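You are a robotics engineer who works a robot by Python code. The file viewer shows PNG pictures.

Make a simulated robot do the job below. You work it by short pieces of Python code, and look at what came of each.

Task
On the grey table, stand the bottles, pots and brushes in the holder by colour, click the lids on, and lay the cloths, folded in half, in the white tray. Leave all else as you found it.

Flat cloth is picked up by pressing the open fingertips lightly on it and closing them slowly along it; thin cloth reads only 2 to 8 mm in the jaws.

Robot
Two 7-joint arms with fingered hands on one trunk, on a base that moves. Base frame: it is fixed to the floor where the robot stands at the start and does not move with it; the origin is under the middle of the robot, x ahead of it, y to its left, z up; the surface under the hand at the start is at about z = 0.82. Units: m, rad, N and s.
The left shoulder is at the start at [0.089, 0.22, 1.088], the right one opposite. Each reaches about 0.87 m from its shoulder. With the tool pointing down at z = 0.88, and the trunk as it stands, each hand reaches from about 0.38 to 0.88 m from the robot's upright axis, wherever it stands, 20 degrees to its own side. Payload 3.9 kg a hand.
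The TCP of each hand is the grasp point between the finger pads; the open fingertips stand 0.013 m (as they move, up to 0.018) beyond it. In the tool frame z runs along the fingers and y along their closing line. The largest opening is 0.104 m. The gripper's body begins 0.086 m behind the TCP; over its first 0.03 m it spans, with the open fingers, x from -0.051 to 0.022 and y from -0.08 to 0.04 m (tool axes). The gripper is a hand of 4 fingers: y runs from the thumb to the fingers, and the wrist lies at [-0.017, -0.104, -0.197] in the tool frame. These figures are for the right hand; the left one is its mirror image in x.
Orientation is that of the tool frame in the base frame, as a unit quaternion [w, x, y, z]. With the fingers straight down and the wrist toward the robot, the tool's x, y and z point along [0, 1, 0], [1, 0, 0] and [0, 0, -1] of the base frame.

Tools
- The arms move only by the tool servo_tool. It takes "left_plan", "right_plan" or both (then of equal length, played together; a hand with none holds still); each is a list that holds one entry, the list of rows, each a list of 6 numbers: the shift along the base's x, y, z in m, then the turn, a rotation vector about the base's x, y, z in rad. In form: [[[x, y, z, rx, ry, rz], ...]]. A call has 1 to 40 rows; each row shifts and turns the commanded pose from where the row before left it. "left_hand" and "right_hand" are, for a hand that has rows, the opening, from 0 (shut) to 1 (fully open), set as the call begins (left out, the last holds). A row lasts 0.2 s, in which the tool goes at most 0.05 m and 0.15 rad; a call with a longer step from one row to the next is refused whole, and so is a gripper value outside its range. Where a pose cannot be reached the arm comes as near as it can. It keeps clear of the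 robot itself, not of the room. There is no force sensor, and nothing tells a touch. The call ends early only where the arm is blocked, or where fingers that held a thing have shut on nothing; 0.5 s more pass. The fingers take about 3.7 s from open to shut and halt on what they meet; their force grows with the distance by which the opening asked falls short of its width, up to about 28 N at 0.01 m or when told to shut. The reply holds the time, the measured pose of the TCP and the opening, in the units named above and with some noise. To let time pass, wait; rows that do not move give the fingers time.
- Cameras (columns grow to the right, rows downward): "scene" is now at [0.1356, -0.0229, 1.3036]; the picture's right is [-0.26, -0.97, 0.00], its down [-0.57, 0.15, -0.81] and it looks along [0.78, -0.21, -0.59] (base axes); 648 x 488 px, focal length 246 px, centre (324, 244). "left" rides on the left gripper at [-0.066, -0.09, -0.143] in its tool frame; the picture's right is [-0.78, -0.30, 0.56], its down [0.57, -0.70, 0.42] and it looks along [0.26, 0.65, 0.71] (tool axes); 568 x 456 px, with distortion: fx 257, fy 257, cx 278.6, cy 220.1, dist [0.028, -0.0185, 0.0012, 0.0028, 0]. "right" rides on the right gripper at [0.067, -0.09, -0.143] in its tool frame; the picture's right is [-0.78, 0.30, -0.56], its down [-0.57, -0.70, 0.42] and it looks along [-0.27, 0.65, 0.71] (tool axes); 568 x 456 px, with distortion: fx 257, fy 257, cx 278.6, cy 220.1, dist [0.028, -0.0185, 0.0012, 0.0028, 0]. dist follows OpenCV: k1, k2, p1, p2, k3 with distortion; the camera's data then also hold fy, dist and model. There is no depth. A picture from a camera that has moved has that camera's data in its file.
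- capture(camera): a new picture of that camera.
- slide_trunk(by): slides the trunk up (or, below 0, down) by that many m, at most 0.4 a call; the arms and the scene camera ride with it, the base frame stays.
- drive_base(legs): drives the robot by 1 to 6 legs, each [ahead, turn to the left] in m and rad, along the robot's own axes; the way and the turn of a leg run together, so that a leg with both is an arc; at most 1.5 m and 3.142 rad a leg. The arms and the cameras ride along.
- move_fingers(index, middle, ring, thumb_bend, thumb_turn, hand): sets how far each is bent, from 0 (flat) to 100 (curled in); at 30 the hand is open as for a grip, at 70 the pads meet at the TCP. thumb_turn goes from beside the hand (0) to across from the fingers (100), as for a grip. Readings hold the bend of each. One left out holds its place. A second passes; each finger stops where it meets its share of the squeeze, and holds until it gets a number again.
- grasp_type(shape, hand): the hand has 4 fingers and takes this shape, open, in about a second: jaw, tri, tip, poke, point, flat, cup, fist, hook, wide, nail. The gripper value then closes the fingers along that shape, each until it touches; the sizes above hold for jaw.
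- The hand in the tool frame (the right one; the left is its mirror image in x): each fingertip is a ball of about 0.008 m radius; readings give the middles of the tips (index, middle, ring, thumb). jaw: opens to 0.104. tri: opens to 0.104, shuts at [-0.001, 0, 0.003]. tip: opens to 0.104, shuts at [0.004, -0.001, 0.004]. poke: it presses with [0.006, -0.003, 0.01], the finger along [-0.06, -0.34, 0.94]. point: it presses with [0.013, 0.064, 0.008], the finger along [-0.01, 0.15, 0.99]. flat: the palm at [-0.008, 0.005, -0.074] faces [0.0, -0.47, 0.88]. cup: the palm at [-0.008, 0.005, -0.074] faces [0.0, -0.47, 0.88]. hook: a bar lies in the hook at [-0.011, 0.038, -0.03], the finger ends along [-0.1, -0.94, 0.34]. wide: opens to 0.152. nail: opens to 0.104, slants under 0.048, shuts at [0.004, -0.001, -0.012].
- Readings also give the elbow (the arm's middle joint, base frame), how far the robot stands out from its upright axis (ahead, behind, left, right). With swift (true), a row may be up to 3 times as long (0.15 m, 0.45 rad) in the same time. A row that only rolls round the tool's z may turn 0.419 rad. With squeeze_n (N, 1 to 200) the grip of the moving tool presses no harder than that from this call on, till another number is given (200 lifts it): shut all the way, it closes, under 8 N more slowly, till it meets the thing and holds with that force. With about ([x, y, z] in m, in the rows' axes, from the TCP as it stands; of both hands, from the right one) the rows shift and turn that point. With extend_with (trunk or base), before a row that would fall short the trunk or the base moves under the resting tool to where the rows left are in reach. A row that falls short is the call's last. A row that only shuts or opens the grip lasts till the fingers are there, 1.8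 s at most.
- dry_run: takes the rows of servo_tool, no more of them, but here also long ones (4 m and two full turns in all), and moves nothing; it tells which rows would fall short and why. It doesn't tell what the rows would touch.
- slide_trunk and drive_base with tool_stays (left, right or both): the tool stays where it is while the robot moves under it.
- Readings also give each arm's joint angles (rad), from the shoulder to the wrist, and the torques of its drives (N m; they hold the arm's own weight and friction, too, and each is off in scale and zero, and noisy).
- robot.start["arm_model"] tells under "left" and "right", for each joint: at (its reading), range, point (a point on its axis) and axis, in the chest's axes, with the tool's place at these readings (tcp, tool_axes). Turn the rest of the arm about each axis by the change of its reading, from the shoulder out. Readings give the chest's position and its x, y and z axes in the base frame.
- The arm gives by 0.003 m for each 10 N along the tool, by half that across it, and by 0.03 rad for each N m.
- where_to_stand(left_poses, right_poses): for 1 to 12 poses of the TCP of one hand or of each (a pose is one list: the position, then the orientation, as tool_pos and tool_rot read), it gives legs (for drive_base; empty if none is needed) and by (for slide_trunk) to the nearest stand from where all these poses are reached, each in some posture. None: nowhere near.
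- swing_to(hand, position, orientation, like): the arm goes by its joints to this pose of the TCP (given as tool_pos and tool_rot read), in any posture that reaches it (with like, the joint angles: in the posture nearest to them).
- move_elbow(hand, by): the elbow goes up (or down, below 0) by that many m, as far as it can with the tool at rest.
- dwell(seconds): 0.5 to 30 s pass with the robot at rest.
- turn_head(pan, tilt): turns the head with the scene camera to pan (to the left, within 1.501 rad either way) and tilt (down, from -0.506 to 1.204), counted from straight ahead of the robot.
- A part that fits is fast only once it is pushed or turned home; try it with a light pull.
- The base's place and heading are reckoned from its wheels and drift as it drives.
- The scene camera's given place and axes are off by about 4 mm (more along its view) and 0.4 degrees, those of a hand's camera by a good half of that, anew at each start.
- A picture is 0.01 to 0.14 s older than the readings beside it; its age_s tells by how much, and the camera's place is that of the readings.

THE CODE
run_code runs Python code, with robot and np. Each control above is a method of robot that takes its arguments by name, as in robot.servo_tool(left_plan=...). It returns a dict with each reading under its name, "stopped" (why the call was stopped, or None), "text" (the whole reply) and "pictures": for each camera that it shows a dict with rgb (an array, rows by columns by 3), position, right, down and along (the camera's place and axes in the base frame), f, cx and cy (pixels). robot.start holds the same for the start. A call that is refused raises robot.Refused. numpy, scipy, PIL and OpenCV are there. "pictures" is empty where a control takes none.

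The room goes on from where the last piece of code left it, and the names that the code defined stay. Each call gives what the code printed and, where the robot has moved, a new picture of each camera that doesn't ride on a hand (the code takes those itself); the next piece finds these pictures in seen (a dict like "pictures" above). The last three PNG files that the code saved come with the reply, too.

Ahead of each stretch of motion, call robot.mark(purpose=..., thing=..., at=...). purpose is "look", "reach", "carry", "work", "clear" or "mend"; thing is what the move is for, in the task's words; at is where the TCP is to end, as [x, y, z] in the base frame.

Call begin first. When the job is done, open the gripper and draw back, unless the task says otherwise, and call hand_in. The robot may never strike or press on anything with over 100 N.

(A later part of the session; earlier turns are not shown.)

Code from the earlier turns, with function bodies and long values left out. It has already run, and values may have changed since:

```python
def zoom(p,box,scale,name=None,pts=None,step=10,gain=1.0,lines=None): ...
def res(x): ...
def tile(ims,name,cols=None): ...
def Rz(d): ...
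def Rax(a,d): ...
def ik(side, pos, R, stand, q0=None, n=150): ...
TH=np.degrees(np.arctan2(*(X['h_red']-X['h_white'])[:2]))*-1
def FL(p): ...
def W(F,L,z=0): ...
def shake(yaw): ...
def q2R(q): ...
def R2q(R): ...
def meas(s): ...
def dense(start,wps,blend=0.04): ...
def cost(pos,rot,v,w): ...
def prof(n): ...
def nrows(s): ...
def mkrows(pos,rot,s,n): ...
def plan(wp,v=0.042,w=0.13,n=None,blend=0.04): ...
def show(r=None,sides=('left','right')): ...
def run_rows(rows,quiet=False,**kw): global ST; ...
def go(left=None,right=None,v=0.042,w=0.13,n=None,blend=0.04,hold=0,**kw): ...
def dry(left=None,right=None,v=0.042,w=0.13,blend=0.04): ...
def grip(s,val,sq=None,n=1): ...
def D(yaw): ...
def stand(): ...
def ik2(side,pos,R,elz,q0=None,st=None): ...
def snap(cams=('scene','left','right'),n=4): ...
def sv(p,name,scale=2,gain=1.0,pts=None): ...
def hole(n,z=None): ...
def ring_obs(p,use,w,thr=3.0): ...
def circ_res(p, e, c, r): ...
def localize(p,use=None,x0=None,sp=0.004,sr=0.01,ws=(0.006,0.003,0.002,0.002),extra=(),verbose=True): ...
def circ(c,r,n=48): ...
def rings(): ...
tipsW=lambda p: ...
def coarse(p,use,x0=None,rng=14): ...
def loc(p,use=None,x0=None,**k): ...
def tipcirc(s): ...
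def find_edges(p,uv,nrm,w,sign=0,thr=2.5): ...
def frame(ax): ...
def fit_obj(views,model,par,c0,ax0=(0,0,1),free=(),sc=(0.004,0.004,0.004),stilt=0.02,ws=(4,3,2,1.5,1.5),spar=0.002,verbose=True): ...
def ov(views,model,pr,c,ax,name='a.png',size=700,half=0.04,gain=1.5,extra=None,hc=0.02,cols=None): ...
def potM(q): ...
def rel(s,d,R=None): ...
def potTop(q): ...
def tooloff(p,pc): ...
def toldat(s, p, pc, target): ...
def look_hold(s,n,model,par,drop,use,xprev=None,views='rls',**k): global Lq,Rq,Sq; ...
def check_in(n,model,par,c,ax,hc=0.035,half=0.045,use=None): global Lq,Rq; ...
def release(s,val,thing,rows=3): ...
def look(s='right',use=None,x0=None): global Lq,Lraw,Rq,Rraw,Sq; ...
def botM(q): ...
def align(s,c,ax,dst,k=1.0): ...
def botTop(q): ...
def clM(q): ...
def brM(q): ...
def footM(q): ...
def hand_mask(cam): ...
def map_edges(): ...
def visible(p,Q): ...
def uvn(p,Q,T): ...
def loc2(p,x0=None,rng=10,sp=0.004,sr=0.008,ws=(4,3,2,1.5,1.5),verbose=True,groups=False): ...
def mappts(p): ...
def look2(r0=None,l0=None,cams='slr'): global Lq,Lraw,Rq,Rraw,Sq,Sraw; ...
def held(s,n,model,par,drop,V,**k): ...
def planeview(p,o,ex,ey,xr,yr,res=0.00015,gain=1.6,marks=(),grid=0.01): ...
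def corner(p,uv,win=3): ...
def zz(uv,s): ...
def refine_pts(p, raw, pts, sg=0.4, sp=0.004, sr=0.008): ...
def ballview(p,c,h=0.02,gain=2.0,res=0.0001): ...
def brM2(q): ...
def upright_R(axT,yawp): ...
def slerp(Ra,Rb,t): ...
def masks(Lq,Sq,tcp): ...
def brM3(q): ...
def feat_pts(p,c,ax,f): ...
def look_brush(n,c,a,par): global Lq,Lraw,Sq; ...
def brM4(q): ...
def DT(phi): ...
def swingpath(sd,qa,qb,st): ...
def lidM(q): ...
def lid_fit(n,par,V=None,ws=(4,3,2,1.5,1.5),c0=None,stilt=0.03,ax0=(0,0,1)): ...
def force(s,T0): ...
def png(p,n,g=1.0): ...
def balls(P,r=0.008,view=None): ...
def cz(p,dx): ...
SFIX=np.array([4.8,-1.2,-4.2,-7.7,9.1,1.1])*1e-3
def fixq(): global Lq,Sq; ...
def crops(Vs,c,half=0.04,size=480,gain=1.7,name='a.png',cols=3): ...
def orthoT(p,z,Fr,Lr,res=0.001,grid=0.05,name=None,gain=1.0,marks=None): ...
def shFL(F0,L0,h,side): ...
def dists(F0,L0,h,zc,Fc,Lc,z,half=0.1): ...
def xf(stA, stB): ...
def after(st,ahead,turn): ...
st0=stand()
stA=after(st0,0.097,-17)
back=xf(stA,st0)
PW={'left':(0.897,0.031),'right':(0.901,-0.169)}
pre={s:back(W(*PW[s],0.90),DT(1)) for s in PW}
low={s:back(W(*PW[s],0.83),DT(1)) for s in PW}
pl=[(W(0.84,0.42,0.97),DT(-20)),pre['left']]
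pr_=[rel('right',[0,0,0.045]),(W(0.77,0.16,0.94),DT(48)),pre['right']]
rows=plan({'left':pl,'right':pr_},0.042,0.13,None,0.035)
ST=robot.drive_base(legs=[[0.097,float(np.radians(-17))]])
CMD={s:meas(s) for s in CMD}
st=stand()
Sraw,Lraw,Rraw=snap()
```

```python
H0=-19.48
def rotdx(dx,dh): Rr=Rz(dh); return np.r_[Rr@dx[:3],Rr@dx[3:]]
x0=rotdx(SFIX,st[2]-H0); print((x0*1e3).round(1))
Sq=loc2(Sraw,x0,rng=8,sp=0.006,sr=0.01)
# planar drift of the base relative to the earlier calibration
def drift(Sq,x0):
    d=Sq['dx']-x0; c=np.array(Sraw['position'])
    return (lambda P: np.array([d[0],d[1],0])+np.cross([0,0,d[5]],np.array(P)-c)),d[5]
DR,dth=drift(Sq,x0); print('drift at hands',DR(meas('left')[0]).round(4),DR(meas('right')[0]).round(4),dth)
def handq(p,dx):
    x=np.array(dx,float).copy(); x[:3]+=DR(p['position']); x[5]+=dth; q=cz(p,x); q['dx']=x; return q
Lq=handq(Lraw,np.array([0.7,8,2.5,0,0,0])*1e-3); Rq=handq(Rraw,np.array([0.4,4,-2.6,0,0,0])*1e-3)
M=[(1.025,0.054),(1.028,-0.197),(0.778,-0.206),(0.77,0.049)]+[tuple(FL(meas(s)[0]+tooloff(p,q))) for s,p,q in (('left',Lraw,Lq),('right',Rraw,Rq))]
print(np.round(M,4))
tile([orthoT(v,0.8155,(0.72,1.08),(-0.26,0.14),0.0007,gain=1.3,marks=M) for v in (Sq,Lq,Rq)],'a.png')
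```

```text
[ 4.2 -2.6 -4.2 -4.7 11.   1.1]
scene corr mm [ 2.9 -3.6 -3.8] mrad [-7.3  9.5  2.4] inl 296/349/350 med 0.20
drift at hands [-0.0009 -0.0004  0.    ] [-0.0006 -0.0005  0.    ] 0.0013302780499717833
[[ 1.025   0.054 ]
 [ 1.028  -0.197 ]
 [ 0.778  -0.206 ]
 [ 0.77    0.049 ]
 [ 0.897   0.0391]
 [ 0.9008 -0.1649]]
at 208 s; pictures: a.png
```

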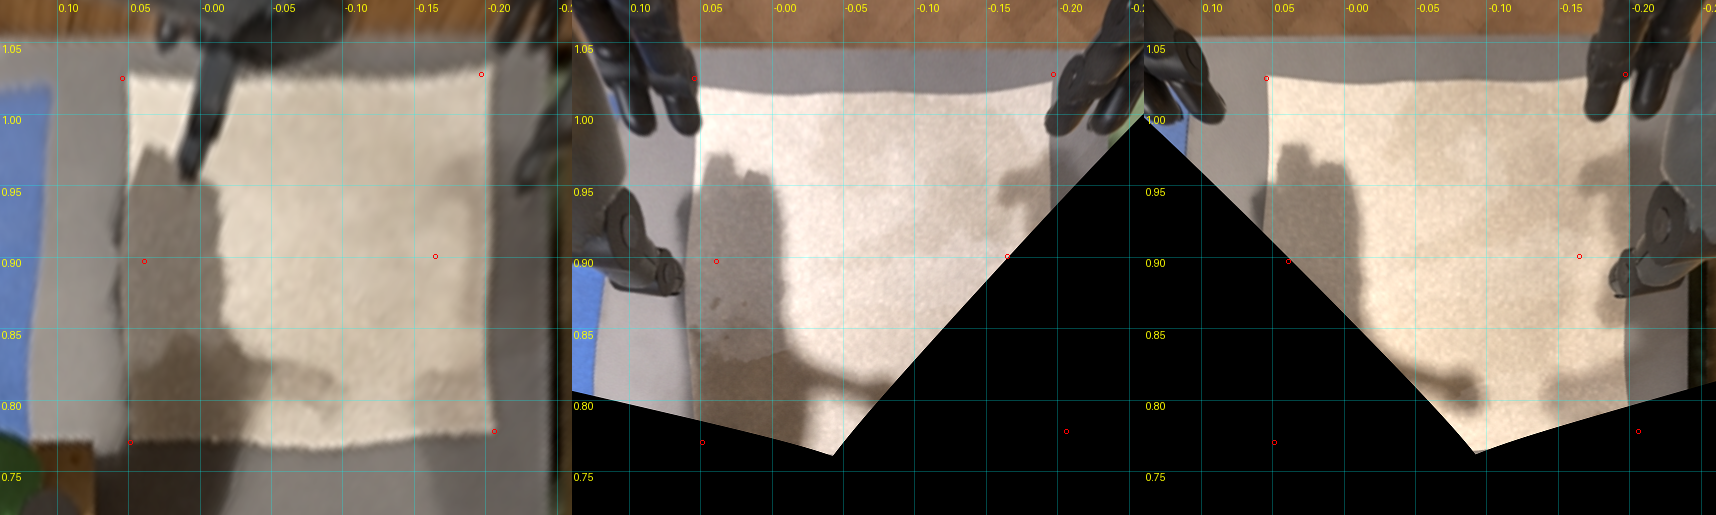

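```python
eF=W(1,0,0)-W(0,0,0); eL=W(0,1,0)-W(0,0,0); eZ=np.array([0,0,1.])
def tv(f,l,z): return f*eF+l*eL+z*eZ
def tz(p,z): return np.array([p[0],p[1],z])
tl=tz(CMD['left'][0]+tv(-0.002,-0.009,0),0.8295); tr=tz(CMD['right'][0]+tv(-0.001,-0.005,0),0.834)
T0s={s:np.array(ST[s+'_joint torques']) for s in CMD}
robot.mark(purpose='reach',thing='white cloth',at=tr.tolist())
rows=plan({'left':[(tl+[0,0,0.008],DT(0.7))],'right':[(tr+[0,0,0.008],DT(0.7))]},0.025,0.13,None,0.02)
rows={s:np.r_[r,np.tile([0,0,-0.004,0,0,0],(2,1))] for s,r in rows.items()}
run_rows(rows,left_hand=0.52,right_hand=0.52)
for s in CMD: print(s,np.array(ST[s+'_fingertips'])[[0,1,3]].round(4).tolist(),ST[s+'_elbow'])
def hv2(name='a.png',box=(170,170,390,390),sc=3,g=1.3):
    global Sraw,Lraw,Rraw
    Sraw,Lraw,Rraw=snap()
    tile([zoom(Lraw,box,sc,gain=g,step=20),zoom(Rraw,box,sc,gain=g,step=20)],name)
hv2()
```

```text
left [ 0.8515 -0.2761  0.8294] err mm [-0.  -0.6 -0.1] rot [ 0.004  0.001 -0.003] gap 0.0547 q [ 1.66  0.46 -1.78  1.25  1.16 -1.1   1.65] elbow [0.71 0.11 1.12]
right [ 0.7906 -0.4623  0.8351] err mm [ 0.1 -1.1  1.1] rot [-0.004 -0.005 -0.004] gap 0.0538 q [ 1.57  0.79 -1.77  1.11  1.68 -0.6   0.38] elbow [ 0.37 -0.32  1.12]
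t 210.0 stopped None chest z 1.0765
left [[-0.0097, 0.0349, 0.0044], [0.0105, 0.0346, 0.004], [-0.0002, -0.0359, 0.0031]] [0.714, 0.1089, 1.1208]
right [[0.0093, 0.0344, 0.0039], [-0.0111, 0.0346, 0.004], [-0.0002, -0.0355, 0.0031]] [0.3671, -0.3229, 1.1229]
at 210 s; pictures: scene, a.png
```

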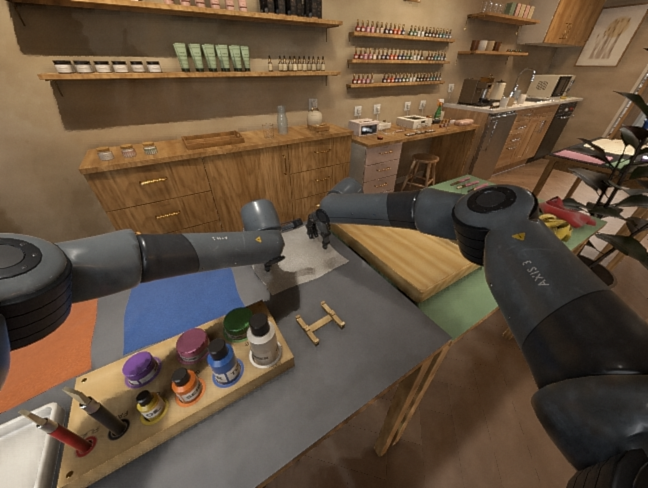

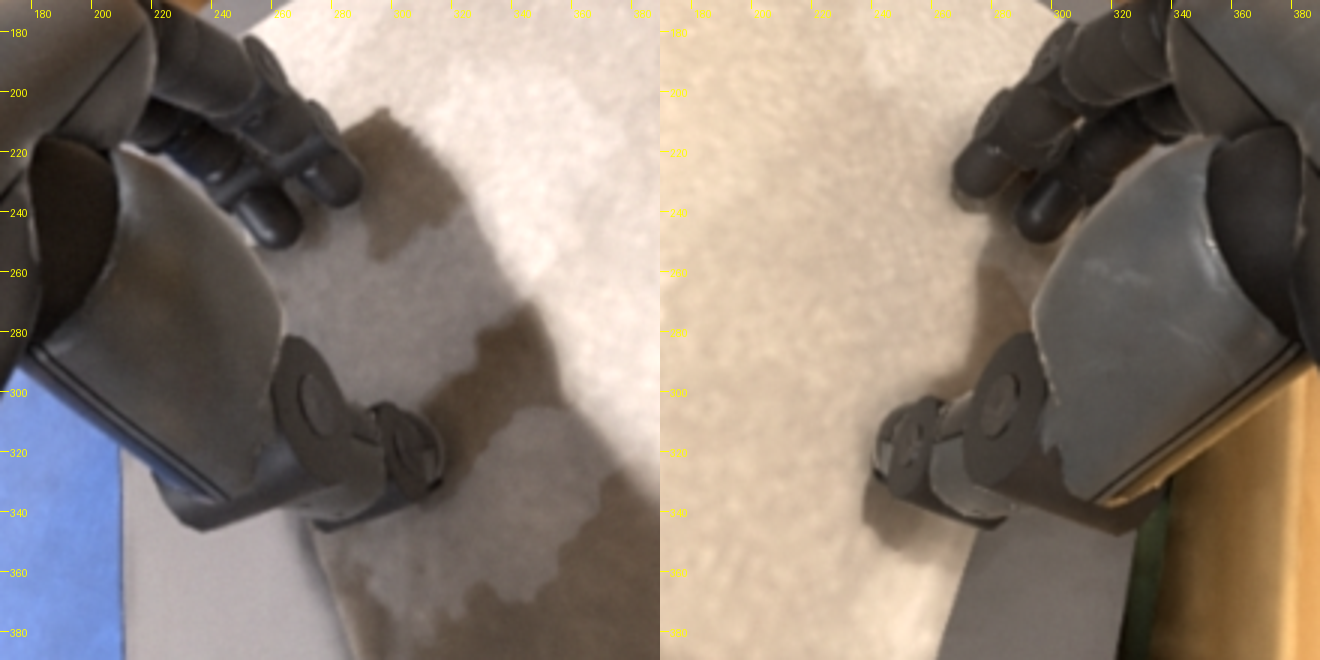

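```python
T0s={s:np.array(ST[s+'_joint torques']) for s in CMD}
go(left=[rel('left',[0,0,-0.005])],right=[rel('right',[0,0,-0.002])],v=0.003)
for s in CMD: print(s,force(s,T0s[s]),np.array(ST[s+'_fingertips'])[[0,1,3]].round(4).tolist(),ST[s+'_elbow'])
hv2()
```

```text
left [ 0.851  -0.2764  0.8287] err mm [-0.5 -0.9  4.2] rot [ 0.001 -0.002 -0.003] gap 0.0541 q [ 1.65  0.46 -1.78  1.25  1.15 -1.1   1.66] elbow [0.71 0.11 1.12]
right [ 0.7906 -0.4624  0.8349] err mm [ 0.1 -1.2  2.9] rot [-0.004 -0.005 -0.005] gap 0.0538 q [ 1.56  0.79 -1.77  1.1   1.68 -0.6   0.38] elbow [ 0.37 -0.32  1.12]
t 211.1 stopped None chest z 1.0768
left [ 0.7  0.4 -4.4] [[-0.0101, 0.0337, 0.0042], [0.0109, 0.0345, 0.0034], [-0.0002, -0.0359, 0.0031]] [0.7143, 0.1089, 1.1188]
right [ 1.  -0.8 -2.5] [[0.0093, 0.0344, 0.0039], [-0.0111, 0.0346, 0.004], [-0.0002, -0.0355, 0.0031]] [0.368, -0.3228, 1.1209]
at 211 s; pictures: scene, a.png
```

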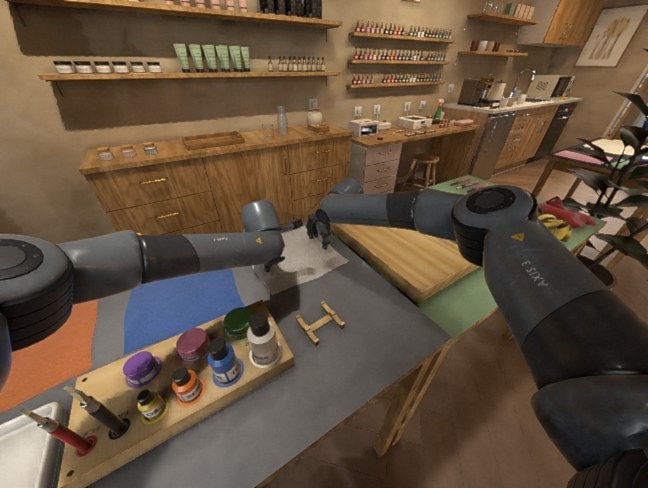

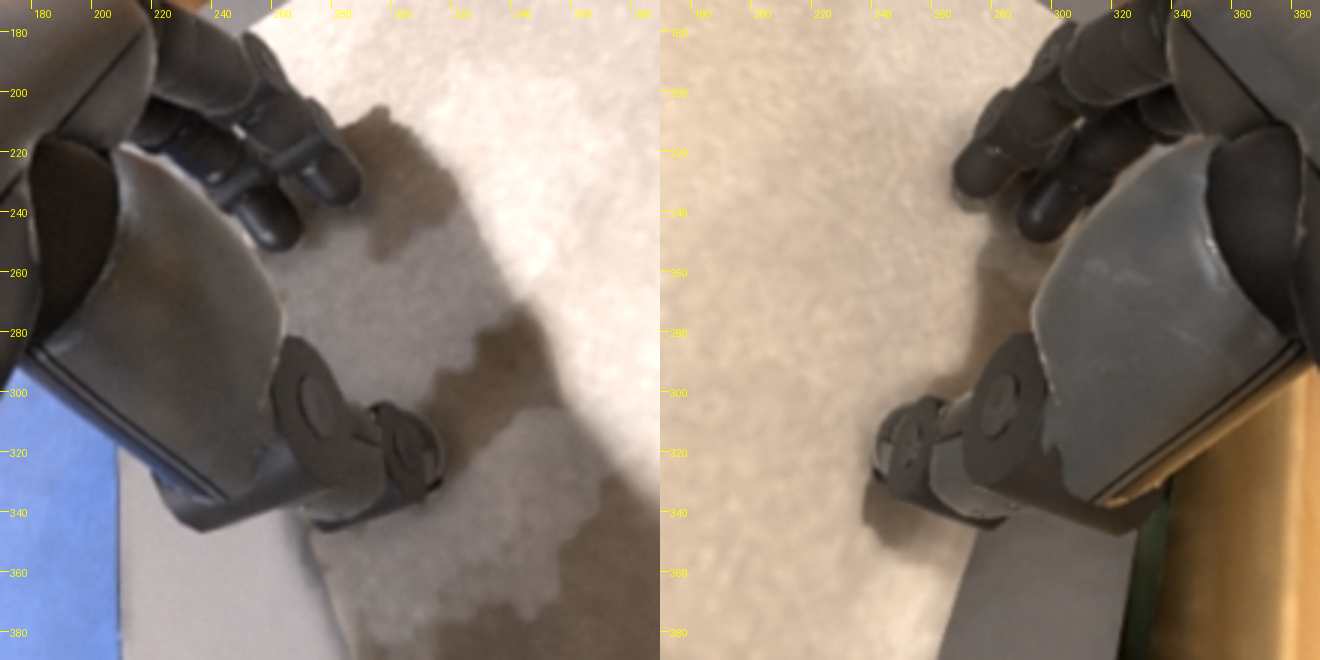

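```python
B0=(Sraw,Lraw,Rraw)
robot.mark(purpose='work',thing='white cloth',at=CMD['right'][0].tolist())
run_rows({s:np.zeros((1,6)) for s in CMD},left_hand=0.22,right_hand=0.22,squeeze_n=20)
for s in CMD: print(s,force(s,T0s[s]),np.array(ST[s+'_fingertips'])[[0,1,3]].round(4).tolist())
hv2(box=(60,60,500,456),sc=2,g=1.1)
Sq=cz(Sraw,Sq['dx'])|{'dx':Sq['dx']}; Lq=cz(Lraw,Lq['dx'])|{'dx':Lq['dx']}; Rq=cz(Rraw,Rq['dx'])|{'dx':Rq['dx']}
tile([orthoT(v,0.8155,(0.72,1.08),(-0.26,0.14),0.0007,gain=1.3,marks=M[:4]) for v in (Sq,Lq,Rq)],'b.png')
```

```text
STOPPED stopped in row 1 (right hand): the held thing left the tool; the commanded pose is now the measured one
left [ 0.8512 -0.2771  0.8292] err mm [-0.3 -1.6  4.7] rot [-0.005 -0.006 -0.005] gap 0.0227 q [ 1.65  0.46 -1.78  1.25  1.14 -1.09  1.66] elbow [0.71 0.11 1.12]
right [ 0.7892 -0.4616  0.8355] err mm [-1.3 -0.4  3.5] rot [-0.    -0.003 -0.003] gap 0.0262 q [ 1.57  0.8  -1.77  1.11  1.68 -0.61  0.38] elbow [ 0.37 -0.32  1.12]
t 213.3 stopped stopped in row 1 (right hand): the held thing left the tool; the commanded pose is now the measured one chest z 1.0766
Traceback (most recent call last):
  File "code114", line 3, in <module>
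    run_rows({s:np.zeros((1,6)) for s in CMD},left_hand=0.22,right_hand=0.22,squeeze_n=20)
    ~~~~~~~~^^^^^^^^^^^^^^^^^^^^^^^^^^^^^^^^^^^^^^^^^^^^^^^^^^^^^^^^^^^^^^^^^^^^^^^^^^^^^^
  File "code9", line 61, in run_rows
    raise RuntimeError('stopped: '+str(ST['stopped']))
RuntimeError: stopped: stopped in row 1 (right hand): the held thing left the tool; the commanded pose is now the measured one
at 213 s; pictures: scene
```

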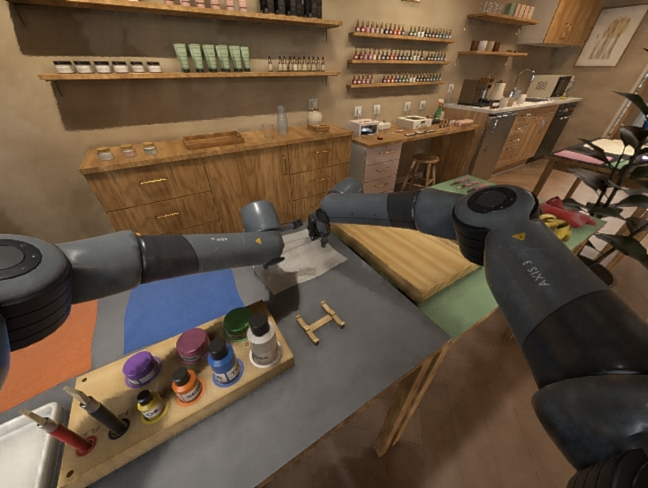

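```python
print(ST['text'][:1500])
for s in CMD: print(s,force(s,T0s[s]),np.array(ST[s+'_fingertips'])[[0,1,3]].round(4).tolist())
hv2(box=(60,60,500,456),sc=2,g=1.1)
def upd():
    global Sq,Lq,Rq
    Sq=cz(Sraw,Sq['dx'])|{'dx':Sq['dx']}; Lq=cz(Lraw,Lq['dx'])|{'dx':Lq['dx']}; Rq=cz(Rraw,Rq['dx'])|{'dx':Rq['dx']}
upd()
tile([orthoT(v,0.8155,(0.72,1.08),(-0.26,0.14),0.0007,gain=1.3,marks=M[:4]) for v in (Sq,Lq,Rq)],'b.png')
```

```text
time_s: 213.3
left_tool_pos: [0.8512, -0.2771, 0.8292]
left_tool_rot: [0.004, 0.814, 0.581, 0.001]
left_finger_gap: 0.0227
left_shape: tri
left_bend: [59.0, 61.0, 95.0, 61.0, 100.0]
left_fingertips: [[-0.0092, 0.0217, 0.0052], [0.0111, 0.0188, 0.0036], [0.0303, -0.0076, -0.0542], [-0.0006, -0.021, 0.0029]]
left_joint angles: [1.651, 0.464, -1.782, 1.255, 1.14, -1.094, 1.662]
left_joint torques: [18.46, 5.18, 6.28, -3.65, -0.91, 0.03, -0.18]
left_elbow: [0.7139, 0.1103, 1.119]
right_tool_pos: [0.7892, -0.4616, 0.8355]
right_tool_rot: [0.001, 0.813, 0.582, 0.001]
right_finger_gap: 0.0262
right_shape: tri
right_bend: [57.0, 60.0, 95.0, 60.0, 100.0]
right_fingertips: [[0.0089, 0.0242, 0.0052], [-0.0109, 0.0211, 0.0047], [-0.0294, -0.0068, -0.0547], [0.0, -0.0242, 0.0029]]
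right_joint angles: [1.566, 0.796, -1.768, 1.107, 1.677, -0.606, 0.38]
right_joint torques: [18.73, 5.07, 6.52, -3.67, -0.83, 0.7, 0.05]
right_elbow: [0.366, -0.323, 1.1218]
left joints allow a turn about the tool's z of: [1.571, -0.698]
right joints allow a turn about the tool's z of: [0.524, -0.524]
trunk travel left (down, up): [-0.529, 0.411]
robot x, y, heading: [0.2741, 0.1501, -0.643]
stands out: [0.84, 0.24, 0.31, 0.4]
chest position: [0.2715, 0.1529, 1.0766]
chest axes: [[0.8032, -0.5958, 0.001], [0.5958, 0.8032, 0.0], [-0.0008, 0.0006, 1.0]]
head pan, tilt: [-0.262, 0.632]
stopped in row 1 (right hand): the held thing left the tool; the commanded pose is now the measured one
left [ 0.3 -0.4 -1.8] [[-0.0092, 0.0217, 0.0052], [0.0111, 0.0188, 0.0036], [-0.0006, -0.021, 0.0029]]
right [ 5.9 -3.9 -2.8] [[0.0089, 0.0242, 0.0052], [-0.0109, 0.0211, 0.0047], [0.0, -0.0242, 0.0029]]
at 213 s; pictures: a.png, b.png
```

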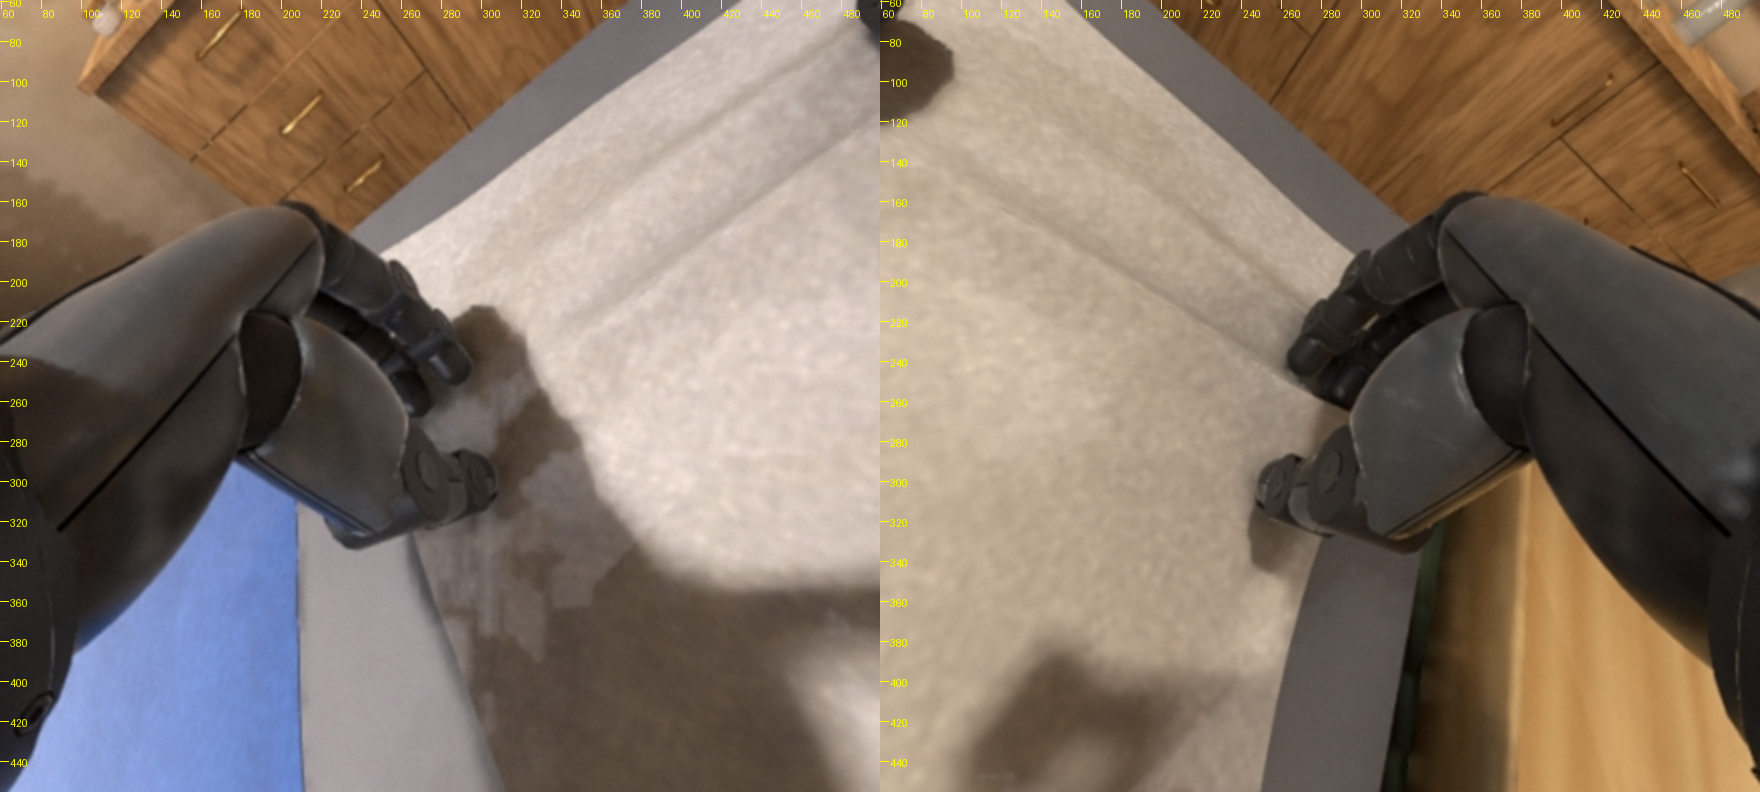

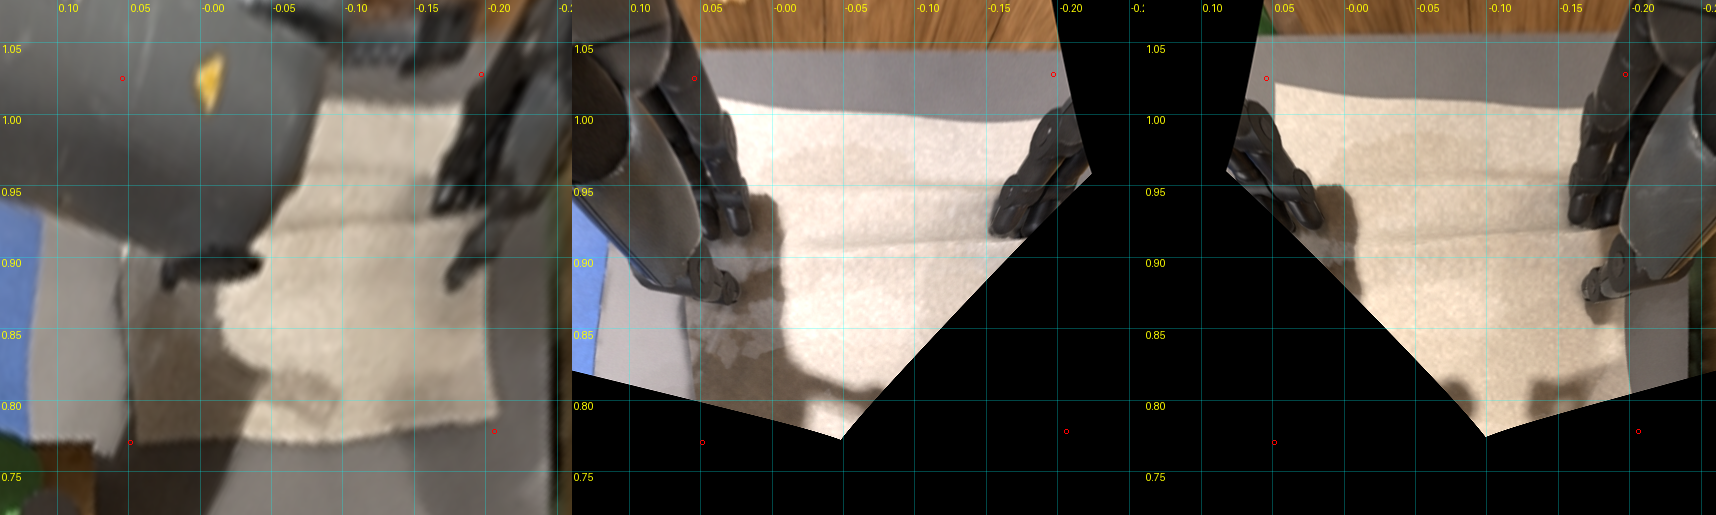

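```python
tile([zoom(Sraw,(235,215,355,300),7,gain=1.5,step=10),zoom(B0[0],(235,215,355,300),7,gain=1.5,step=10)],'a.png')
tile([zoom(Rraw,(0,0,220,220),4,gain=1.3,step=20),zoom(Lraw,(348,0,568,220),4,gain=1.3,step=20)],'b.png')
tile([zoom(Lraw,(230,220,340,340),7,gain=2.2,step=20),zoom(Rraw,(220,220,330,340),7,gain=1.5,step=20)],'c.png')
```

```text
at 213 s; pictures: a.png, b.png, c.png
```

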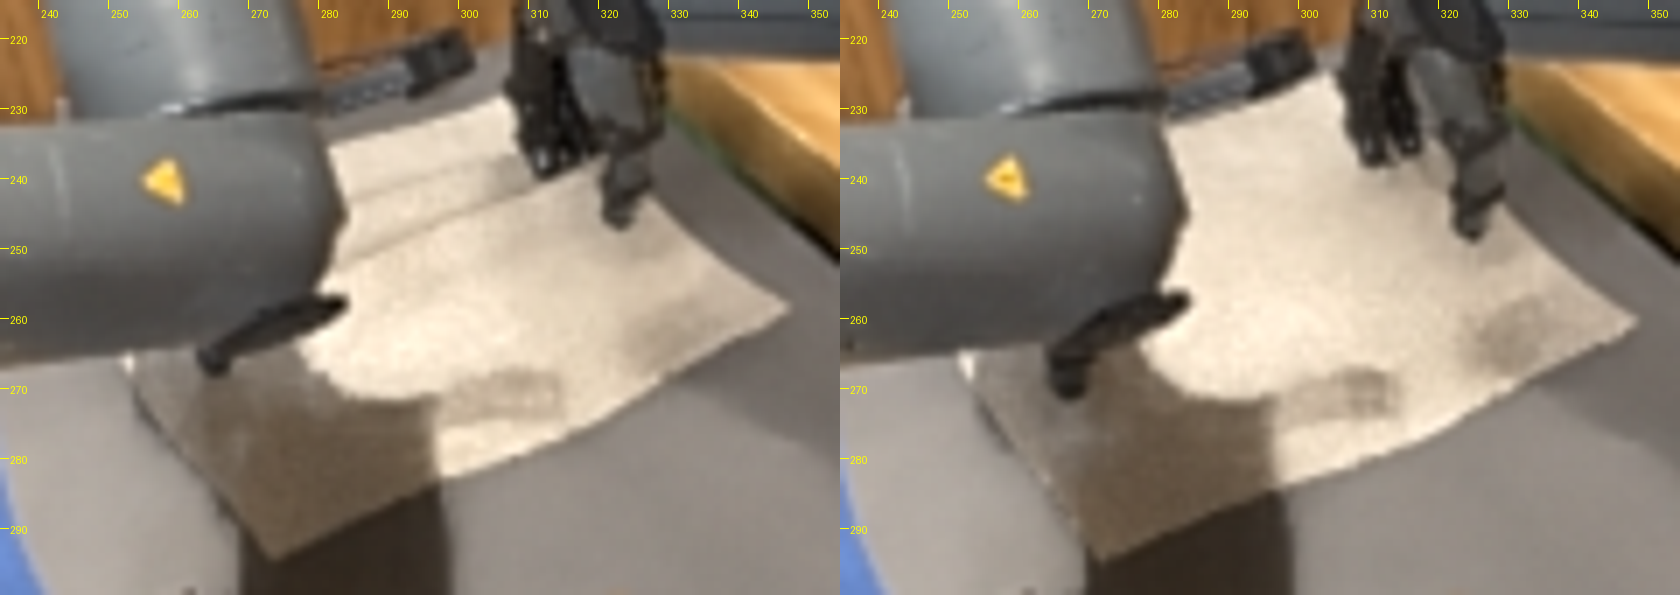

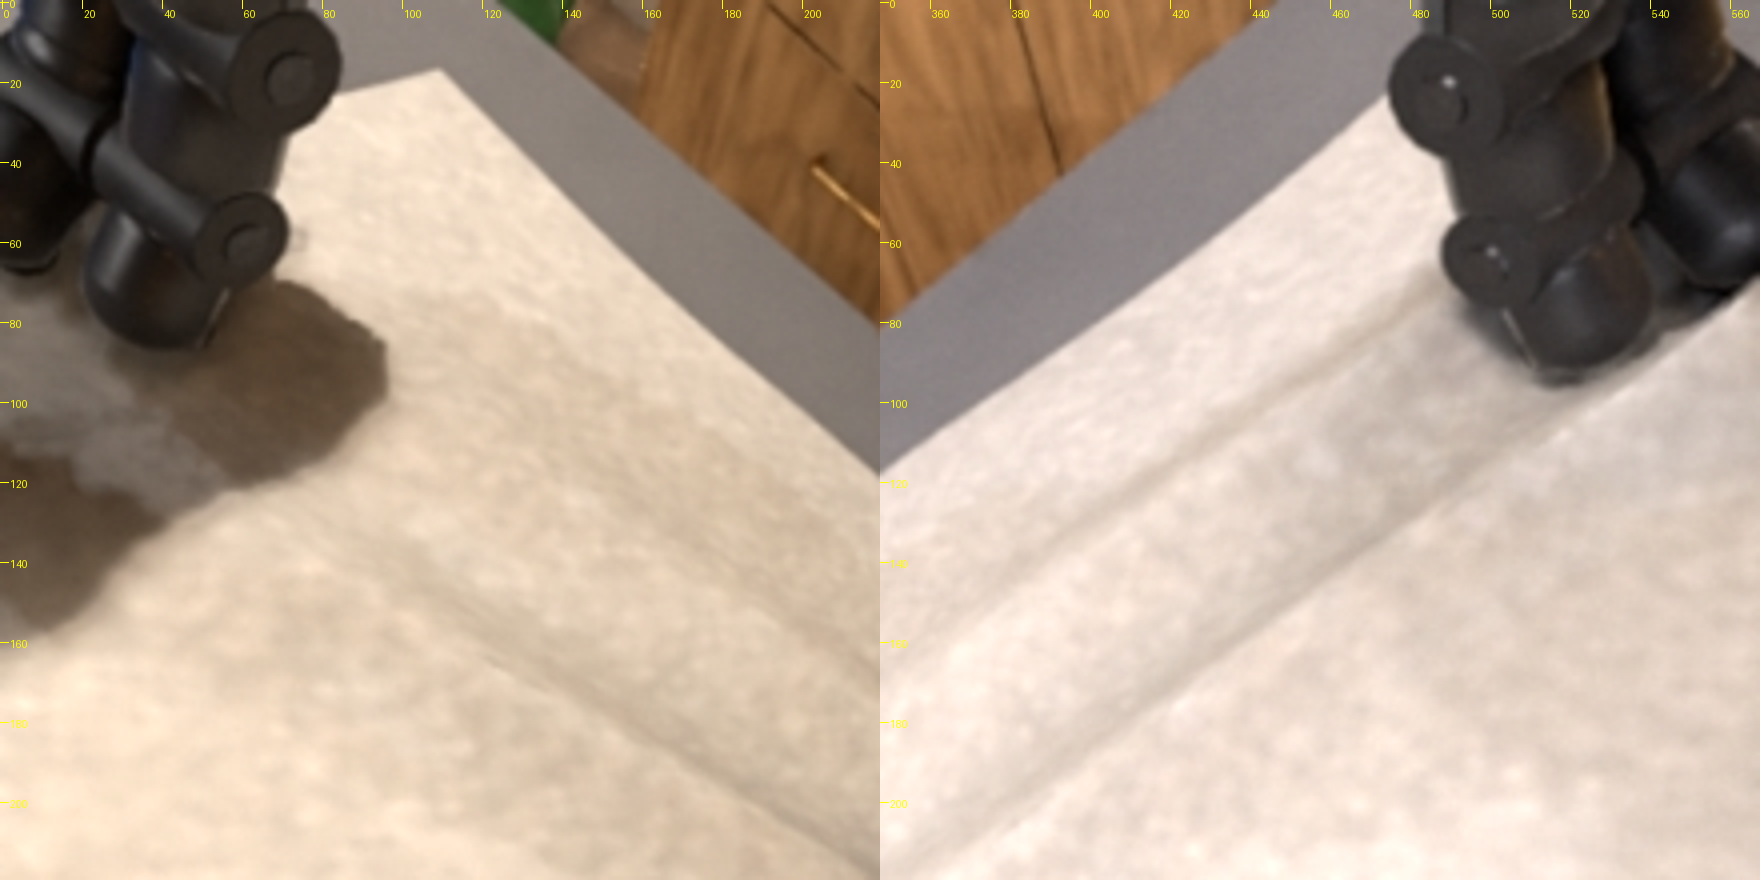

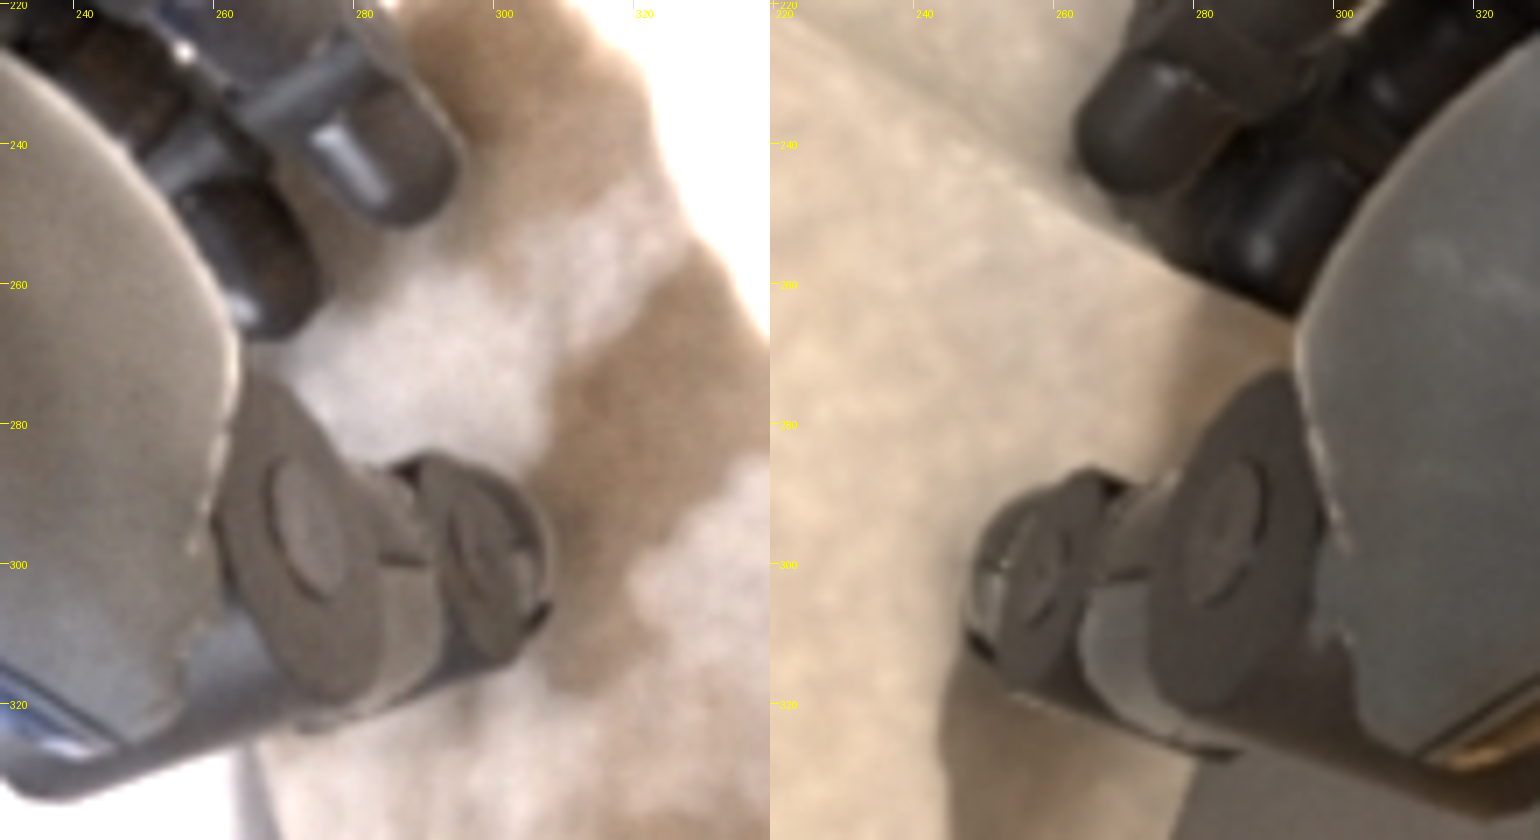

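```python
def safe(f,*a,**k):
    try: return f(*a,**k)
    except RuntimeError as e: print('caught',e)
robot.mark(purpose='mend',thing='white cloth',at=(CMD['left'][0]+[0,0,0.006]).tolist())
rows={'left':np.r_[[[0,0,0.007,0,0,0]],np.zeros((5,6))],'right':np.r_[[[0,0,-0.0022,0,0,0]],np.zeros((5,6))]}
safe(run_rows,rows,left_hand=0.52,right_hand=0.0,squeeze_n=20)
for s in CMD: print(s,force(s,T0s[s]),np.array(ST[s+'_fingertips'])[[0,1,3]].round(4).tolist())
def views(Lr=(-0.26,0.14),Fr=(0.72,1.08),M_=None,g=1.1):
    hv2(box=(60,20,500,440),sc=2,g=g); upd()
    tile([orthoT(v,0.8155,Fr,Lr,0.0007,gain=1.2,marks=M_) for v in (Sq,Lq,Rq)],'b.png')
views(M_=M[:4])
```

```text
left [ 0.8517 -0.2767  0.8339] err mm [ 0.5  0.4 -2.3] rot [0.002 0.001 0.003] gap 0.0541 q [ 1.66  0.47 -1.78  1.26  1.14 -1.1   1.66] elbow [0.71 0.11 1.12]
right [ 0.7917 -0.4624  0.8348] err mm [ 2.5 -0.8  1.5] rot [-0.005 -0.003 -0.   ] gap 0.024 q [ 1.56  0.79 -1.76  1.1   1.68 -0.6   0.38] elbow [ 0.37 -0.32  1.12]
t 215.1 stopped None chest z 1.0766
left [0.2 1.2 2.2] [[-0.01, 0.0353, 0.0038], [0.0105, 0.0348, 0.0042], [-0.0004, -0.0363, 0.0032]]
right [-1.2 -1.4 -3.1] [[0.0076, 0.0188, 0.0039], [-0.0108, 0.0188, 0.0035], [0.0003, -0.0204, 0.0034]]
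at 215 s; pictures: scene, a.png, b.png
```

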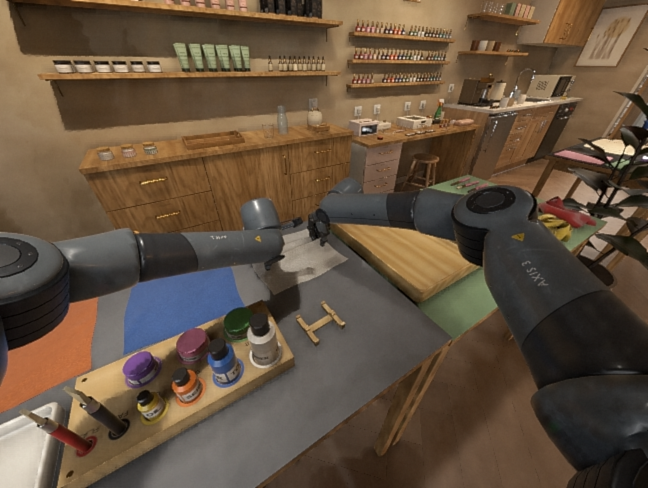

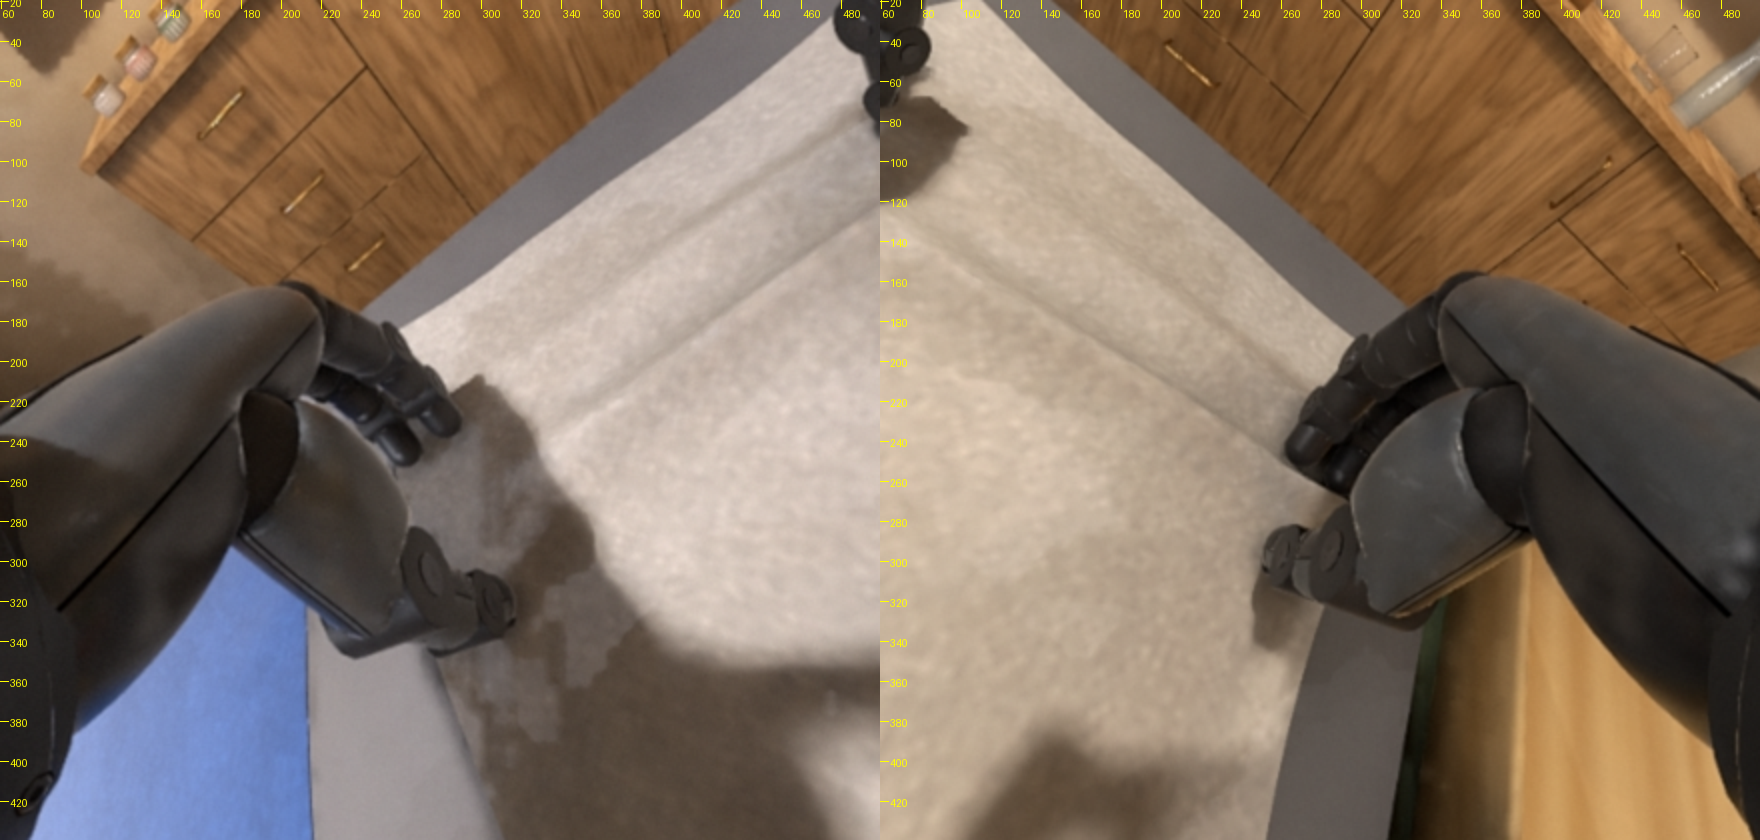

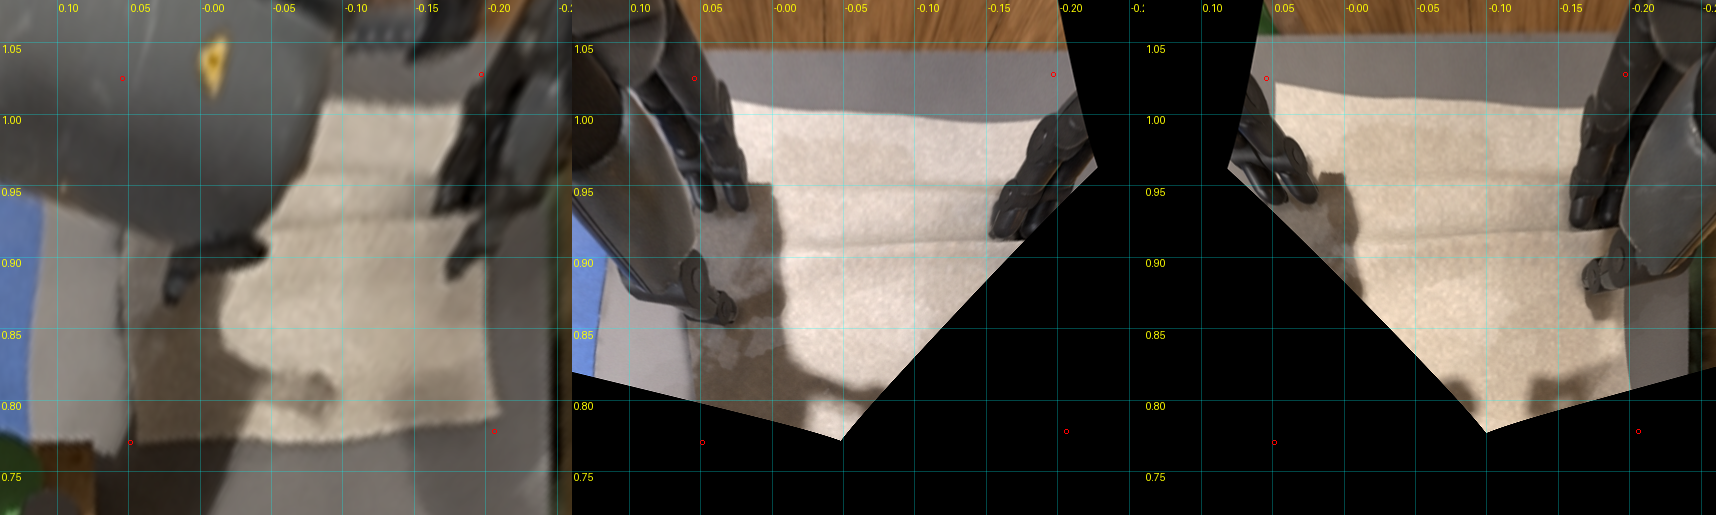

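```python
CMD['left']=(meas('left')[0],CMD['left'][1])
T0s['left']=np.array(ST['left_joint torques'])
robot.mark(purpose='mend',thing='white cloth',at=(CMD['left'][0]+[0,0,-0.006]).tolist())
safe(go,left=[rel('left',[0,0,-0.0064])],v=0.004)
print(force('left',T0s['left']),ST['right_finger_gap'])
robot.mark(purpose='work',thing='white cloth',at=CMD['left'][0].tolist())
safe(run_rows,{'left':np.zeros((1,6))},left_hand=0.0,squeeze_n=20)
for s in CMD: print(s,force(s,T0s[s]),ST[s+'_finger_gap'],np.array(ST[s+'_fingertips'])[[0,1,3]].round(4).tolist())
views(M_=M[:4])
```

```text
left [ 0.8515 -0.2766  0.8286] err mm [-0.2  0.1  1.1] rot [ 0.001 -0.002  0.   ] gap 0.0541 q [ 1.65  0.46 -1.78  1.26  1.13 -1.1   1.66] elbow [0.71 0.11 1.12]
t 216.4 stopped None chest z 1.0766
[-1.1  1.2 -1.6] 0.0234
left [ 0.8513 -0.2764  0.8283] err mm [-0.4  0.3  0.8] rot [ 0.     0.003 -0.   ] gap 0.0 q [ 1.65  0.47 -1.78  1.26  1.14 -1.1   1.66] elbow [0.71 0.11 1.12]
t 219.8 stopped None chest z 1.0766
left [ 0.1  1.1 -1.7] 0.0 [[-0.0071, 0.0008, 0.0037], [0.0114, -0.0002, 0.0024], [0.0017, -0.0054, 0.0017]]
right [ 2.6 -2.4 -4.5] 0.024 [[0.0076, 0.0188, 0.0039], [-0.0111, 0.019, 0.0038], [0.0003, -0.0204, 0.0034]]
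at 220 s; pictures: scene, a.png, b.png
```

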